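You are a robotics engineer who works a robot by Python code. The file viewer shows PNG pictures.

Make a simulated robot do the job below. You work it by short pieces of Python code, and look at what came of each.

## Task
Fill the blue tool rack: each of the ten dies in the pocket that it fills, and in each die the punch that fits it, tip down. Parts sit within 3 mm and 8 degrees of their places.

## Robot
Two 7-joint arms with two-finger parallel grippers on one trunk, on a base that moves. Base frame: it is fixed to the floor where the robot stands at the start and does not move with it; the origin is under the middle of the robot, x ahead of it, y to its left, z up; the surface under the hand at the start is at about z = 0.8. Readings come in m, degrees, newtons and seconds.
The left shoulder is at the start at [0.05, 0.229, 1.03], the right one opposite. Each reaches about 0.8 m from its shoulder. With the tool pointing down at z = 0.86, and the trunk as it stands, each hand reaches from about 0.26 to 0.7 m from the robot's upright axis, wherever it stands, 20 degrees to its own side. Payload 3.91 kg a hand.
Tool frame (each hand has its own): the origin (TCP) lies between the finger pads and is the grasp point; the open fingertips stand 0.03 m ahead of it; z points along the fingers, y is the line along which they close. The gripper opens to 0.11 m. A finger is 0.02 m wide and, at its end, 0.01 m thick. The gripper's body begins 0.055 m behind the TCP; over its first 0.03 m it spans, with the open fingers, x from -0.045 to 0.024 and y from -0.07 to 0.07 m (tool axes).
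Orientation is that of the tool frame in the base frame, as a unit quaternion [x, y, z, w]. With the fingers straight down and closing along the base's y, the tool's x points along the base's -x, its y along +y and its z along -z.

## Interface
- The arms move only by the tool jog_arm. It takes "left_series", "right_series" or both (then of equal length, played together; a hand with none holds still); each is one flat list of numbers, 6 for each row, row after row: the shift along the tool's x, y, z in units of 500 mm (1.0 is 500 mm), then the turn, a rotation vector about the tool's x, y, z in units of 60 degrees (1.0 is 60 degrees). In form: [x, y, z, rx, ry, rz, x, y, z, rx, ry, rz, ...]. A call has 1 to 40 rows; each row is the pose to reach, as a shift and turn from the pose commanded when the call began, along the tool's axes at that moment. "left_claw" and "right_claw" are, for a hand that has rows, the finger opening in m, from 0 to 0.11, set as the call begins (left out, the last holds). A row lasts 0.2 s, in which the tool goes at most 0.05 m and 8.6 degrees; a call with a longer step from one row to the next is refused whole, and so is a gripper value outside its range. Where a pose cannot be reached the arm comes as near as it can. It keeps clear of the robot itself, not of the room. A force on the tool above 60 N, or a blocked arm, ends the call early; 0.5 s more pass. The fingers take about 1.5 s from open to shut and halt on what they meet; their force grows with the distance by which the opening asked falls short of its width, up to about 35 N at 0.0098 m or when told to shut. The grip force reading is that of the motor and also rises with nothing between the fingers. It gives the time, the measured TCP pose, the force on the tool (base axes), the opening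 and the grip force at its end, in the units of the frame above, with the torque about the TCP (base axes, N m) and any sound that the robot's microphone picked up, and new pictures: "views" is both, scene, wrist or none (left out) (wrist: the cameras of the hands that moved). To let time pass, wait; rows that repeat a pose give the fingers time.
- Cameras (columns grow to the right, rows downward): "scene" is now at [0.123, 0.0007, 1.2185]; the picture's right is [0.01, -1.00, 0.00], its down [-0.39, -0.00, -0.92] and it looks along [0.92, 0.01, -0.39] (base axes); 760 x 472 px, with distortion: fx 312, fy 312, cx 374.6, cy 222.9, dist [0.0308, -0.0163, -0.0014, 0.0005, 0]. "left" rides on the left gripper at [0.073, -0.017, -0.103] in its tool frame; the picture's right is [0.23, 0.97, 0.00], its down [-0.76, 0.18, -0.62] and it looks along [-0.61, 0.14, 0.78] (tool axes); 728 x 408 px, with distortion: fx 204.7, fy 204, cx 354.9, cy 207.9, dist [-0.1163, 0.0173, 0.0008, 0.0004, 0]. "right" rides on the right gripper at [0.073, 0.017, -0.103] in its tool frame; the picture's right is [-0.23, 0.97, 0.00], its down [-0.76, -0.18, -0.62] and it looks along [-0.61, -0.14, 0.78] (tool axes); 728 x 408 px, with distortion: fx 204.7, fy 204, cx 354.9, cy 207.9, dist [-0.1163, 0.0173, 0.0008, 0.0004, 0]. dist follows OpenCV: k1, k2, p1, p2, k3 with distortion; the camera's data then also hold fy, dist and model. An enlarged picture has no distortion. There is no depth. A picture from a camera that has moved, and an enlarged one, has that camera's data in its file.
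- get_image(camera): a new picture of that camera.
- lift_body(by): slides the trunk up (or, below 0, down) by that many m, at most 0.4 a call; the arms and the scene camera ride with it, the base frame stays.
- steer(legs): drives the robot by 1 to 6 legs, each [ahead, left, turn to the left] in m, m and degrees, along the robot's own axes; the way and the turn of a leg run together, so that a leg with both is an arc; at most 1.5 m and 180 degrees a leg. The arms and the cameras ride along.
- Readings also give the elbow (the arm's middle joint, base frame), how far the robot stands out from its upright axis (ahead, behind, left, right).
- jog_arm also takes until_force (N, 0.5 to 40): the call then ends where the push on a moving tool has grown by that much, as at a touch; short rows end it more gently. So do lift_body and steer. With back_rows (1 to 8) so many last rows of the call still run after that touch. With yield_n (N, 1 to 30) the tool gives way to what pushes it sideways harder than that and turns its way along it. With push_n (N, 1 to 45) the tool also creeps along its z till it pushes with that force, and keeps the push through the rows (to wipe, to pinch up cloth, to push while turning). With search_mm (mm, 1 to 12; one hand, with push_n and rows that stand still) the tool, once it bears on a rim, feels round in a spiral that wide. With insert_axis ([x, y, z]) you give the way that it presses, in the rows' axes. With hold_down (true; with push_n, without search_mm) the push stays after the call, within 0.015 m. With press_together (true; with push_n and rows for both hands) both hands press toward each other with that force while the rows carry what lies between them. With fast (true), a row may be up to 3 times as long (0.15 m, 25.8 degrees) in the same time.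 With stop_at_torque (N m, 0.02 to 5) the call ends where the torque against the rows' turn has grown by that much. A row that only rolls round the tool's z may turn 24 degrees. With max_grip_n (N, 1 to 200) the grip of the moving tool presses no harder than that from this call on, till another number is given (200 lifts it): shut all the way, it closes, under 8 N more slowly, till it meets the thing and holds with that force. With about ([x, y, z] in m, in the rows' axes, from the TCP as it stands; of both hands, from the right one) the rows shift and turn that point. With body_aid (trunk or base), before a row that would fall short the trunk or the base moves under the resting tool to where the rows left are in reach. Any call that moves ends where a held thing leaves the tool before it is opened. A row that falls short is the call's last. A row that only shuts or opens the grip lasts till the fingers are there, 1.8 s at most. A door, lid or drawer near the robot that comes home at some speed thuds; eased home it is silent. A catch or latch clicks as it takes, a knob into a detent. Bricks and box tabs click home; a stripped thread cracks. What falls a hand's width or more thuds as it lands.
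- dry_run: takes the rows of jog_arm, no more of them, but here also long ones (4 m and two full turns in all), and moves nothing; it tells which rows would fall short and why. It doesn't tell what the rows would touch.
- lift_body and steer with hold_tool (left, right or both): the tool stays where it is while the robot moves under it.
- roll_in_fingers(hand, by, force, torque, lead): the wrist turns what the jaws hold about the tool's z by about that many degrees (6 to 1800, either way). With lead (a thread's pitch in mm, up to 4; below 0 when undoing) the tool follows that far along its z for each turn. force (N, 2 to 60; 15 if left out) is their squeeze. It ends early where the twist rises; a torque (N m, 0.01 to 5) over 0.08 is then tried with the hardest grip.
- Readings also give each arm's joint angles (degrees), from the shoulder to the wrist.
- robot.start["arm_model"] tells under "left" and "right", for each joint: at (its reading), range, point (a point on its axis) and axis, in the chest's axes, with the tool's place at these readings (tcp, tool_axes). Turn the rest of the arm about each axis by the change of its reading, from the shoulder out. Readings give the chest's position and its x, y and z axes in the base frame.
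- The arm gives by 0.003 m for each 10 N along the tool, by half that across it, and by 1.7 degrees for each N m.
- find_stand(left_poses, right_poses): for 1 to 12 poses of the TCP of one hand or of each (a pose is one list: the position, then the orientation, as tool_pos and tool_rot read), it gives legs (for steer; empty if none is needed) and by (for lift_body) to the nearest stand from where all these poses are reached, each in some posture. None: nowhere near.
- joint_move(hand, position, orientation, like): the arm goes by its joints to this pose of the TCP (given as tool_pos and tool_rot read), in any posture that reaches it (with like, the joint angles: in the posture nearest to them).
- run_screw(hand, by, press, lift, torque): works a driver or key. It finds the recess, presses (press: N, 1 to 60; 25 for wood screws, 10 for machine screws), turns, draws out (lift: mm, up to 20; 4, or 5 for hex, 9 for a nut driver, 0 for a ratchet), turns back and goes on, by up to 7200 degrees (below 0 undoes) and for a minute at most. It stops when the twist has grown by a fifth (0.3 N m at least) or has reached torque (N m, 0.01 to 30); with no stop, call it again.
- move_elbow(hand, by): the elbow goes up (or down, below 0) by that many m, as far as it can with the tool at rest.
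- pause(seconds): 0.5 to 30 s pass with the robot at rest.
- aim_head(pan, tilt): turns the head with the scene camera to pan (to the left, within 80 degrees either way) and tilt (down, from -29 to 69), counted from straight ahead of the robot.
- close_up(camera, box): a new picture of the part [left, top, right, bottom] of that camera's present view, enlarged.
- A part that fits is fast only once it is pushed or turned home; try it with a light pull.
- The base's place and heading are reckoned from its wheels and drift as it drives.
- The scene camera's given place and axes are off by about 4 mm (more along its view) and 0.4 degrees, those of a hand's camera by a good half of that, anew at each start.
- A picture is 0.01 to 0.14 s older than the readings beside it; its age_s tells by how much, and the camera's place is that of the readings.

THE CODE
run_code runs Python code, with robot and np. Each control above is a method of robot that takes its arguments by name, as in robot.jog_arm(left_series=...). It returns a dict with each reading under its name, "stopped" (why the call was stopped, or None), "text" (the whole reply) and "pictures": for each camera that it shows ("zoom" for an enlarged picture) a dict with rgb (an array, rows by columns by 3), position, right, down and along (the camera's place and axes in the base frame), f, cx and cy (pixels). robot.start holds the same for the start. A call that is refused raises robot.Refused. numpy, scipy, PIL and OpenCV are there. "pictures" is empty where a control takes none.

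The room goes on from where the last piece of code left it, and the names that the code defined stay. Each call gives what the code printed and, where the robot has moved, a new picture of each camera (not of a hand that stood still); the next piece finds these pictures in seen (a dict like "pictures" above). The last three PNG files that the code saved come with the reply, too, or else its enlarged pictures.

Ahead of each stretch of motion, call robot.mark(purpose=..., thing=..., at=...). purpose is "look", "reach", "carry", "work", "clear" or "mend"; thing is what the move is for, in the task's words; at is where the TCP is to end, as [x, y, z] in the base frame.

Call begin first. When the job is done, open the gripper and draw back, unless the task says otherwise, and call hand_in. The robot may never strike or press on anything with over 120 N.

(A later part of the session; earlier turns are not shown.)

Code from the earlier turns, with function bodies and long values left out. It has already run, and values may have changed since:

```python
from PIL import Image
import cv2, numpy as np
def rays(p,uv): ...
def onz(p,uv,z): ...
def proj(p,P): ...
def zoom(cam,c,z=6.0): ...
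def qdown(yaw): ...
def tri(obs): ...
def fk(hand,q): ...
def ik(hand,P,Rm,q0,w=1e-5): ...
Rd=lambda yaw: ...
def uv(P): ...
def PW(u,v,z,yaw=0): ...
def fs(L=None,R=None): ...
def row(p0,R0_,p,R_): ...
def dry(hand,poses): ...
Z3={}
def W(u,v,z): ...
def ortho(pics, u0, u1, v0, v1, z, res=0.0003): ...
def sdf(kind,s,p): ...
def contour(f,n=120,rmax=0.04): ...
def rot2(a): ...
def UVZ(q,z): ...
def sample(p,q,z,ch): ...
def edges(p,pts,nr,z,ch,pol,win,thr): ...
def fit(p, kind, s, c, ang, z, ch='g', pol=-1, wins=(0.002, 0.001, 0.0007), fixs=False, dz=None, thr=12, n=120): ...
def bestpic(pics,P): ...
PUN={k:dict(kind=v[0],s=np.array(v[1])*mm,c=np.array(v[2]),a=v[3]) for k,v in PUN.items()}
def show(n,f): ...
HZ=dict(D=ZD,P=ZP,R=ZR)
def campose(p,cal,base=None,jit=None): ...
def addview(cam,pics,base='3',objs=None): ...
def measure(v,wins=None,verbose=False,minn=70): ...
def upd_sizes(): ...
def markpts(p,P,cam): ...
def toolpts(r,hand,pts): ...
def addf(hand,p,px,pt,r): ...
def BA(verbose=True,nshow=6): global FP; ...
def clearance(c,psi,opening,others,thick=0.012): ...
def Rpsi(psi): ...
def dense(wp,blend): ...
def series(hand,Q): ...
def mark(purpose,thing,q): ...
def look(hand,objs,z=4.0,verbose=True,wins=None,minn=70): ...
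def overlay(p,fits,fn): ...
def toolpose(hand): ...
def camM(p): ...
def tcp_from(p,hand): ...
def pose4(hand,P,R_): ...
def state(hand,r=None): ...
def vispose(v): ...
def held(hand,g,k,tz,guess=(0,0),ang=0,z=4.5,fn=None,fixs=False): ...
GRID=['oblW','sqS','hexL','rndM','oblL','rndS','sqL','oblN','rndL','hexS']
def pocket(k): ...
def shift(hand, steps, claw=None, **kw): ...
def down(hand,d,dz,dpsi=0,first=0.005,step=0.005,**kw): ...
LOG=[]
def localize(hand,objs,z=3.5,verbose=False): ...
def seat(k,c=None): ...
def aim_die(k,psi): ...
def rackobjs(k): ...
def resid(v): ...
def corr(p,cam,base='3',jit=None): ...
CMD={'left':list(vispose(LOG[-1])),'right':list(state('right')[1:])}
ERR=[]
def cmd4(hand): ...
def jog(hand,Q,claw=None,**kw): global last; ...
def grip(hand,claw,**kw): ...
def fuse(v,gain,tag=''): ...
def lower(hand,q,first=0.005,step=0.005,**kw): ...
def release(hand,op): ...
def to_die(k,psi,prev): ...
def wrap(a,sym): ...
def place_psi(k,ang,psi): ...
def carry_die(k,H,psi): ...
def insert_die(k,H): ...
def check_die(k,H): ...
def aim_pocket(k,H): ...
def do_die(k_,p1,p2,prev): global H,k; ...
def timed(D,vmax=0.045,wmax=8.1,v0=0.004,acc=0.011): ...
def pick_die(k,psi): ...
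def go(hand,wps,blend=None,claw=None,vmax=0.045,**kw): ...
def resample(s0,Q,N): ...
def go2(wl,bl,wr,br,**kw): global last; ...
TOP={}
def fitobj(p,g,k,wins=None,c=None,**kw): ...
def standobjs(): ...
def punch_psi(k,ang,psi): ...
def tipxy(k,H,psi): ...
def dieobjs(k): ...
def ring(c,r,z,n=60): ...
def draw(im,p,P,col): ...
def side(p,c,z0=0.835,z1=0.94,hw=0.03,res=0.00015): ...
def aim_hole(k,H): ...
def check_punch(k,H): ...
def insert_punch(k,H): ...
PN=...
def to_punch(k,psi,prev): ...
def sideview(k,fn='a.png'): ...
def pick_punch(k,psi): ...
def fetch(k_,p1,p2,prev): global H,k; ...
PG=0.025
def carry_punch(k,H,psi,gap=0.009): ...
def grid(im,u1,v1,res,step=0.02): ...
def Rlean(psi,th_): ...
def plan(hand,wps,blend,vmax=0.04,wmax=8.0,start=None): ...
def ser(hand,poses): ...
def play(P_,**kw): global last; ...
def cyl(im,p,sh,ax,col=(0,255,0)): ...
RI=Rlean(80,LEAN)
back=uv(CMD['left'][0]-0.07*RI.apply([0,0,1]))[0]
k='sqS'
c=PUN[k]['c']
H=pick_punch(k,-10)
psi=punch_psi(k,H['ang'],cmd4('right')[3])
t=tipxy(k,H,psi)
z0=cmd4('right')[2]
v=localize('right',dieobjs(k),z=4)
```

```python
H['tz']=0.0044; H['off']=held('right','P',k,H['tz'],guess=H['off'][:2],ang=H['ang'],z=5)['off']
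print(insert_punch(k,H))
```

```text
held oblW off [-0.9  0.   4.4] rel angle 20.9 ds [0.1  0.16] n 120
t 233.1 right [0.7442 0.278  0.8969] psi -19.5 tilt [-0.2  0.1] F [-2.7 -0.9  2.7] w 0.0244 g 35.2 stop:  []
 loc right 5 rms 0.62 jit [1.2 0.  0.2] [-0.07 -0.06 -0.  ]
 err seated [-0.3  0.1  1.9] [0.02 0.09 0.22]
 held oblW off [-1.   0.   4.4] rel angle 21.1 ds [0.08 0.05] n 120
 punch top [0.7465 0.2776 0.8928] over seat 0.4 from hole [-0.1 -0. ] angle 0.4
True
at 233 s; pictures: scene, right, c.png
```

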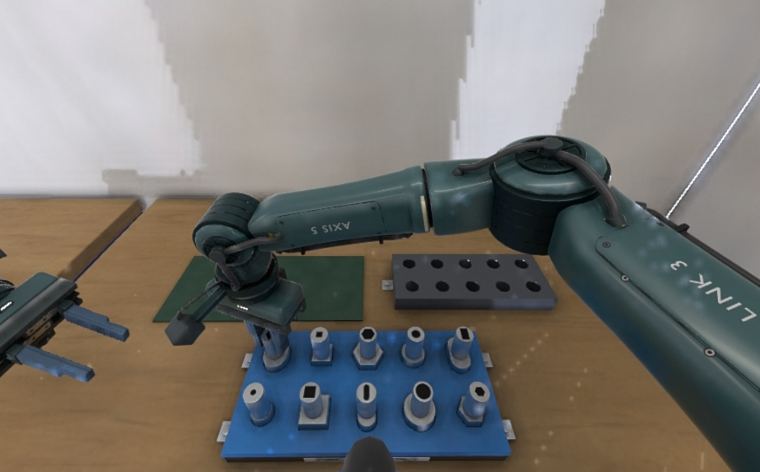

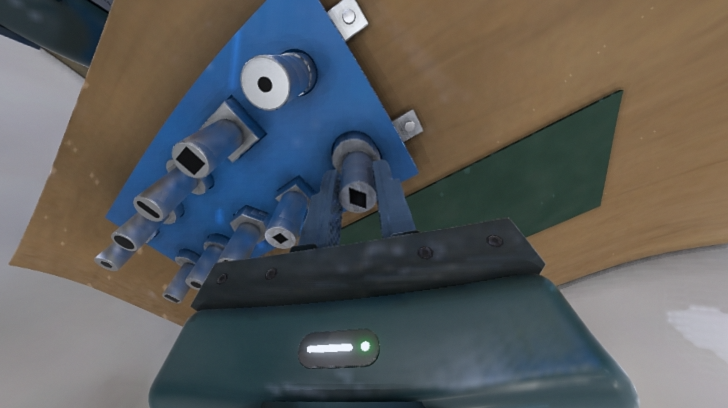

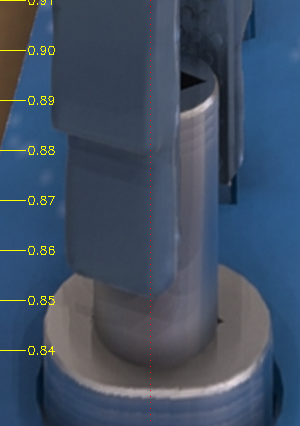

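```python
s=cmd4('right'); mark('clear','diamond punch',[0.80,-0.10,1.04]); release('right',0.042)
go('right',[[s[0],s[1],0.99,s[3]],[0.80,-0.10,1.04,s[3]]],blend=[(0.05,0.08)])
SPs=[zoom('scene',c_) for c_ in ((295,345),(368,345),(440,345),(285,405),(367,405),(450,405))]
ps=[corr(p,'scene') for p in SPs]; LPs=[zoom('left',c_,5) for c_ in ((315,45),(325,75),(325,105))]; pls=[corr(p,'left') for p in LPs]
for n in GRID:
    X=UVZ(pocket(n)[0],HZ['T']); pa=bestpic(ps,X); pb=bestpic(pls,X)
    fa=fit(pa,PUN[n]['kind'],PUN[n]['s'],pocket(n)[0],0.9,HZ['T'],pol=1,wins=(0.003,0.0015,0.0007))
    fb=fit(pb,PUN[n]['kind'],PUN[n]['s'],pocket(n)[0],0.9,HZ['T'],pol=1,wins=(0.005,0.003,0.0015),fixs=True,thr=3) if pb else None
    T_=uv(tri([(pa,proj(pa,UVZ(fa['c'],HZ['T']))[0]),(pb,proj(pb,UVZ(fb['c'],HZ['T']))[0])])[0])[0] if fb else None
    print(n,'head off pocket centre mm',((fa['c']-pocket(n)[0])*1e3).round(1),'angle',round(fa['a']-pocket(n)[1],1),fa['n'],'height',None if T_ is None else round(T_[2],4))
Image.fromarray(zoom('scene',(367,385),2.4)['rgb']).save('a.png'); Image.fromarray(zoom('left',(322,80),2.4)['rgb']).save('b.png')
Image.fromarray(np.vstack([ortho([corr(Z3['d1'],'scene'),corr(Z3['d2'],'scene')],0.82,1.0,0.13,0.54,0.8035,0.0006),ortho([corr(zoom('scene',(260,288),3),'scene')],0.82,1.0,0.13,0.54,0.8035,0.0006)])).save('c.png')
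```

```text
t 234.6 right [0.7444 0.2778 0.897 ] psi -19.5 tilt [-0.2  0.1] F [ 1.3 -0.1  0. ] w 0.0423 g 0.1 stop:  []
t 237.7 right [ 0.7985 -0.1017  1.0397] psi -19.5 tilt [-0.3  0.1] F [-0.4 -1.1  0.3] w 0.0423 g 0.0 stop:  []
oblW head off pocket centre mm [0.9 0.1] angle 0.8 120 height 0.8939
sqS head off pocket centre mm [-0.5 -0.4] angle -0.4 120 height 0.894
hexL head off pocket centre mm [ 0.  -0.7] angle -0.3 120 height 0.894
rndM head off pocket centre mm [-0.1  0.2] angle 0.1 120 height 0.8942
oblL head off pocket centre mm [ 0.  -0.4] angle 0.2 120 height 0.8943
rndS head off pocket centre mm [ 0.8 -0. ] angle 0.1 120 height 0.8939
sqL head off pocket centre mm [0.6 0.6] angle 0.1 120 height 0.894
oblN head off pocket centre mm [-0.1  0.6] angle -0.1 120 height 0.8941
rndL head off pocket centre mm [0.9 0.1] angle 0.1 120 height 0.8942
hexS head off pocket centre mm [ 0.7 -0.1] angle 0.1 120 height 0.8943
at 238 s; pictures: scene, right, a.png, b.png, c.png
```

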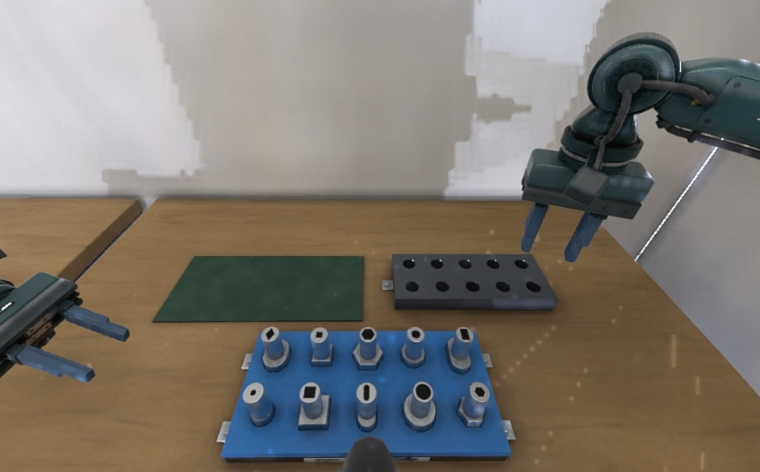

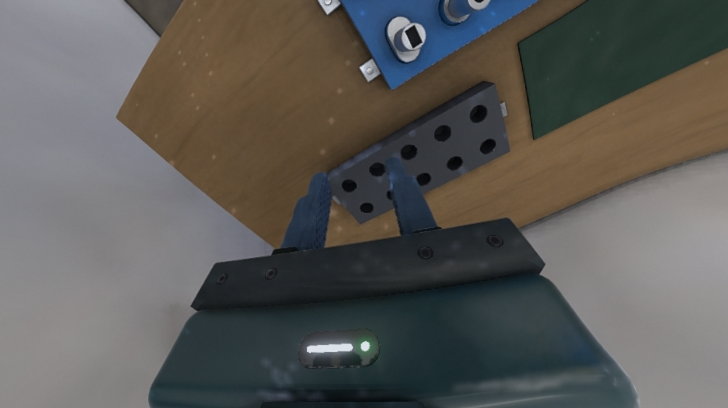

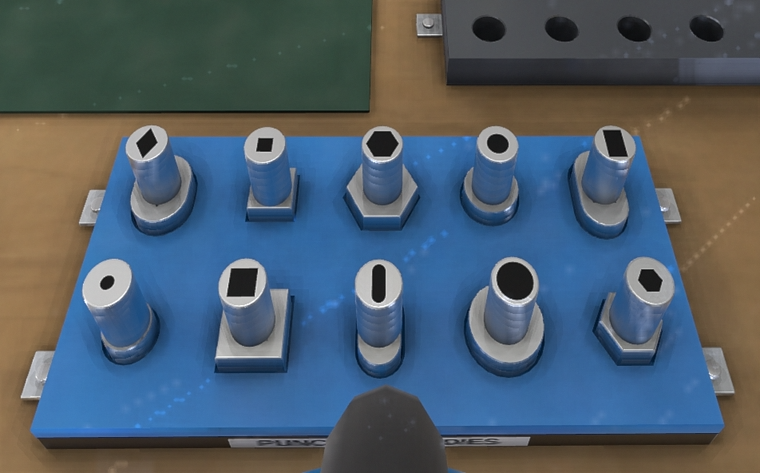

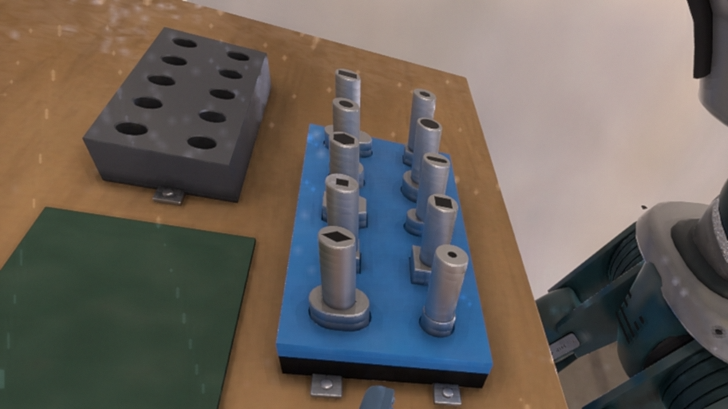

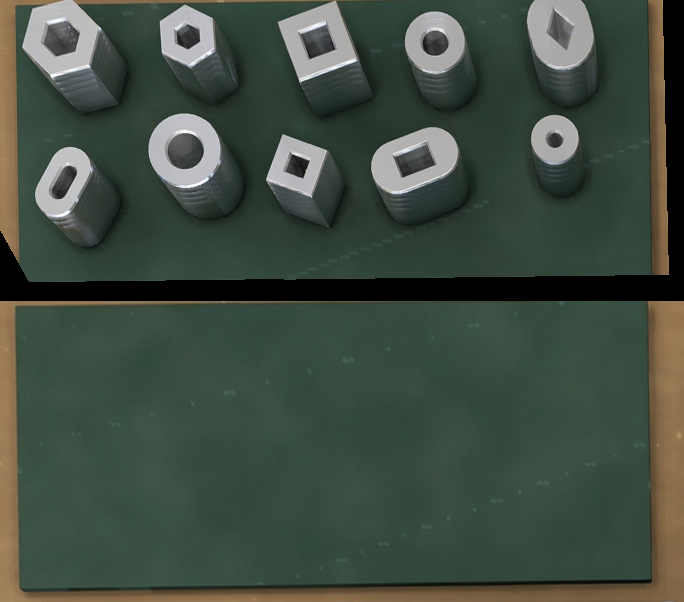

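Request:
hand_in()

```text
Handed in.
```

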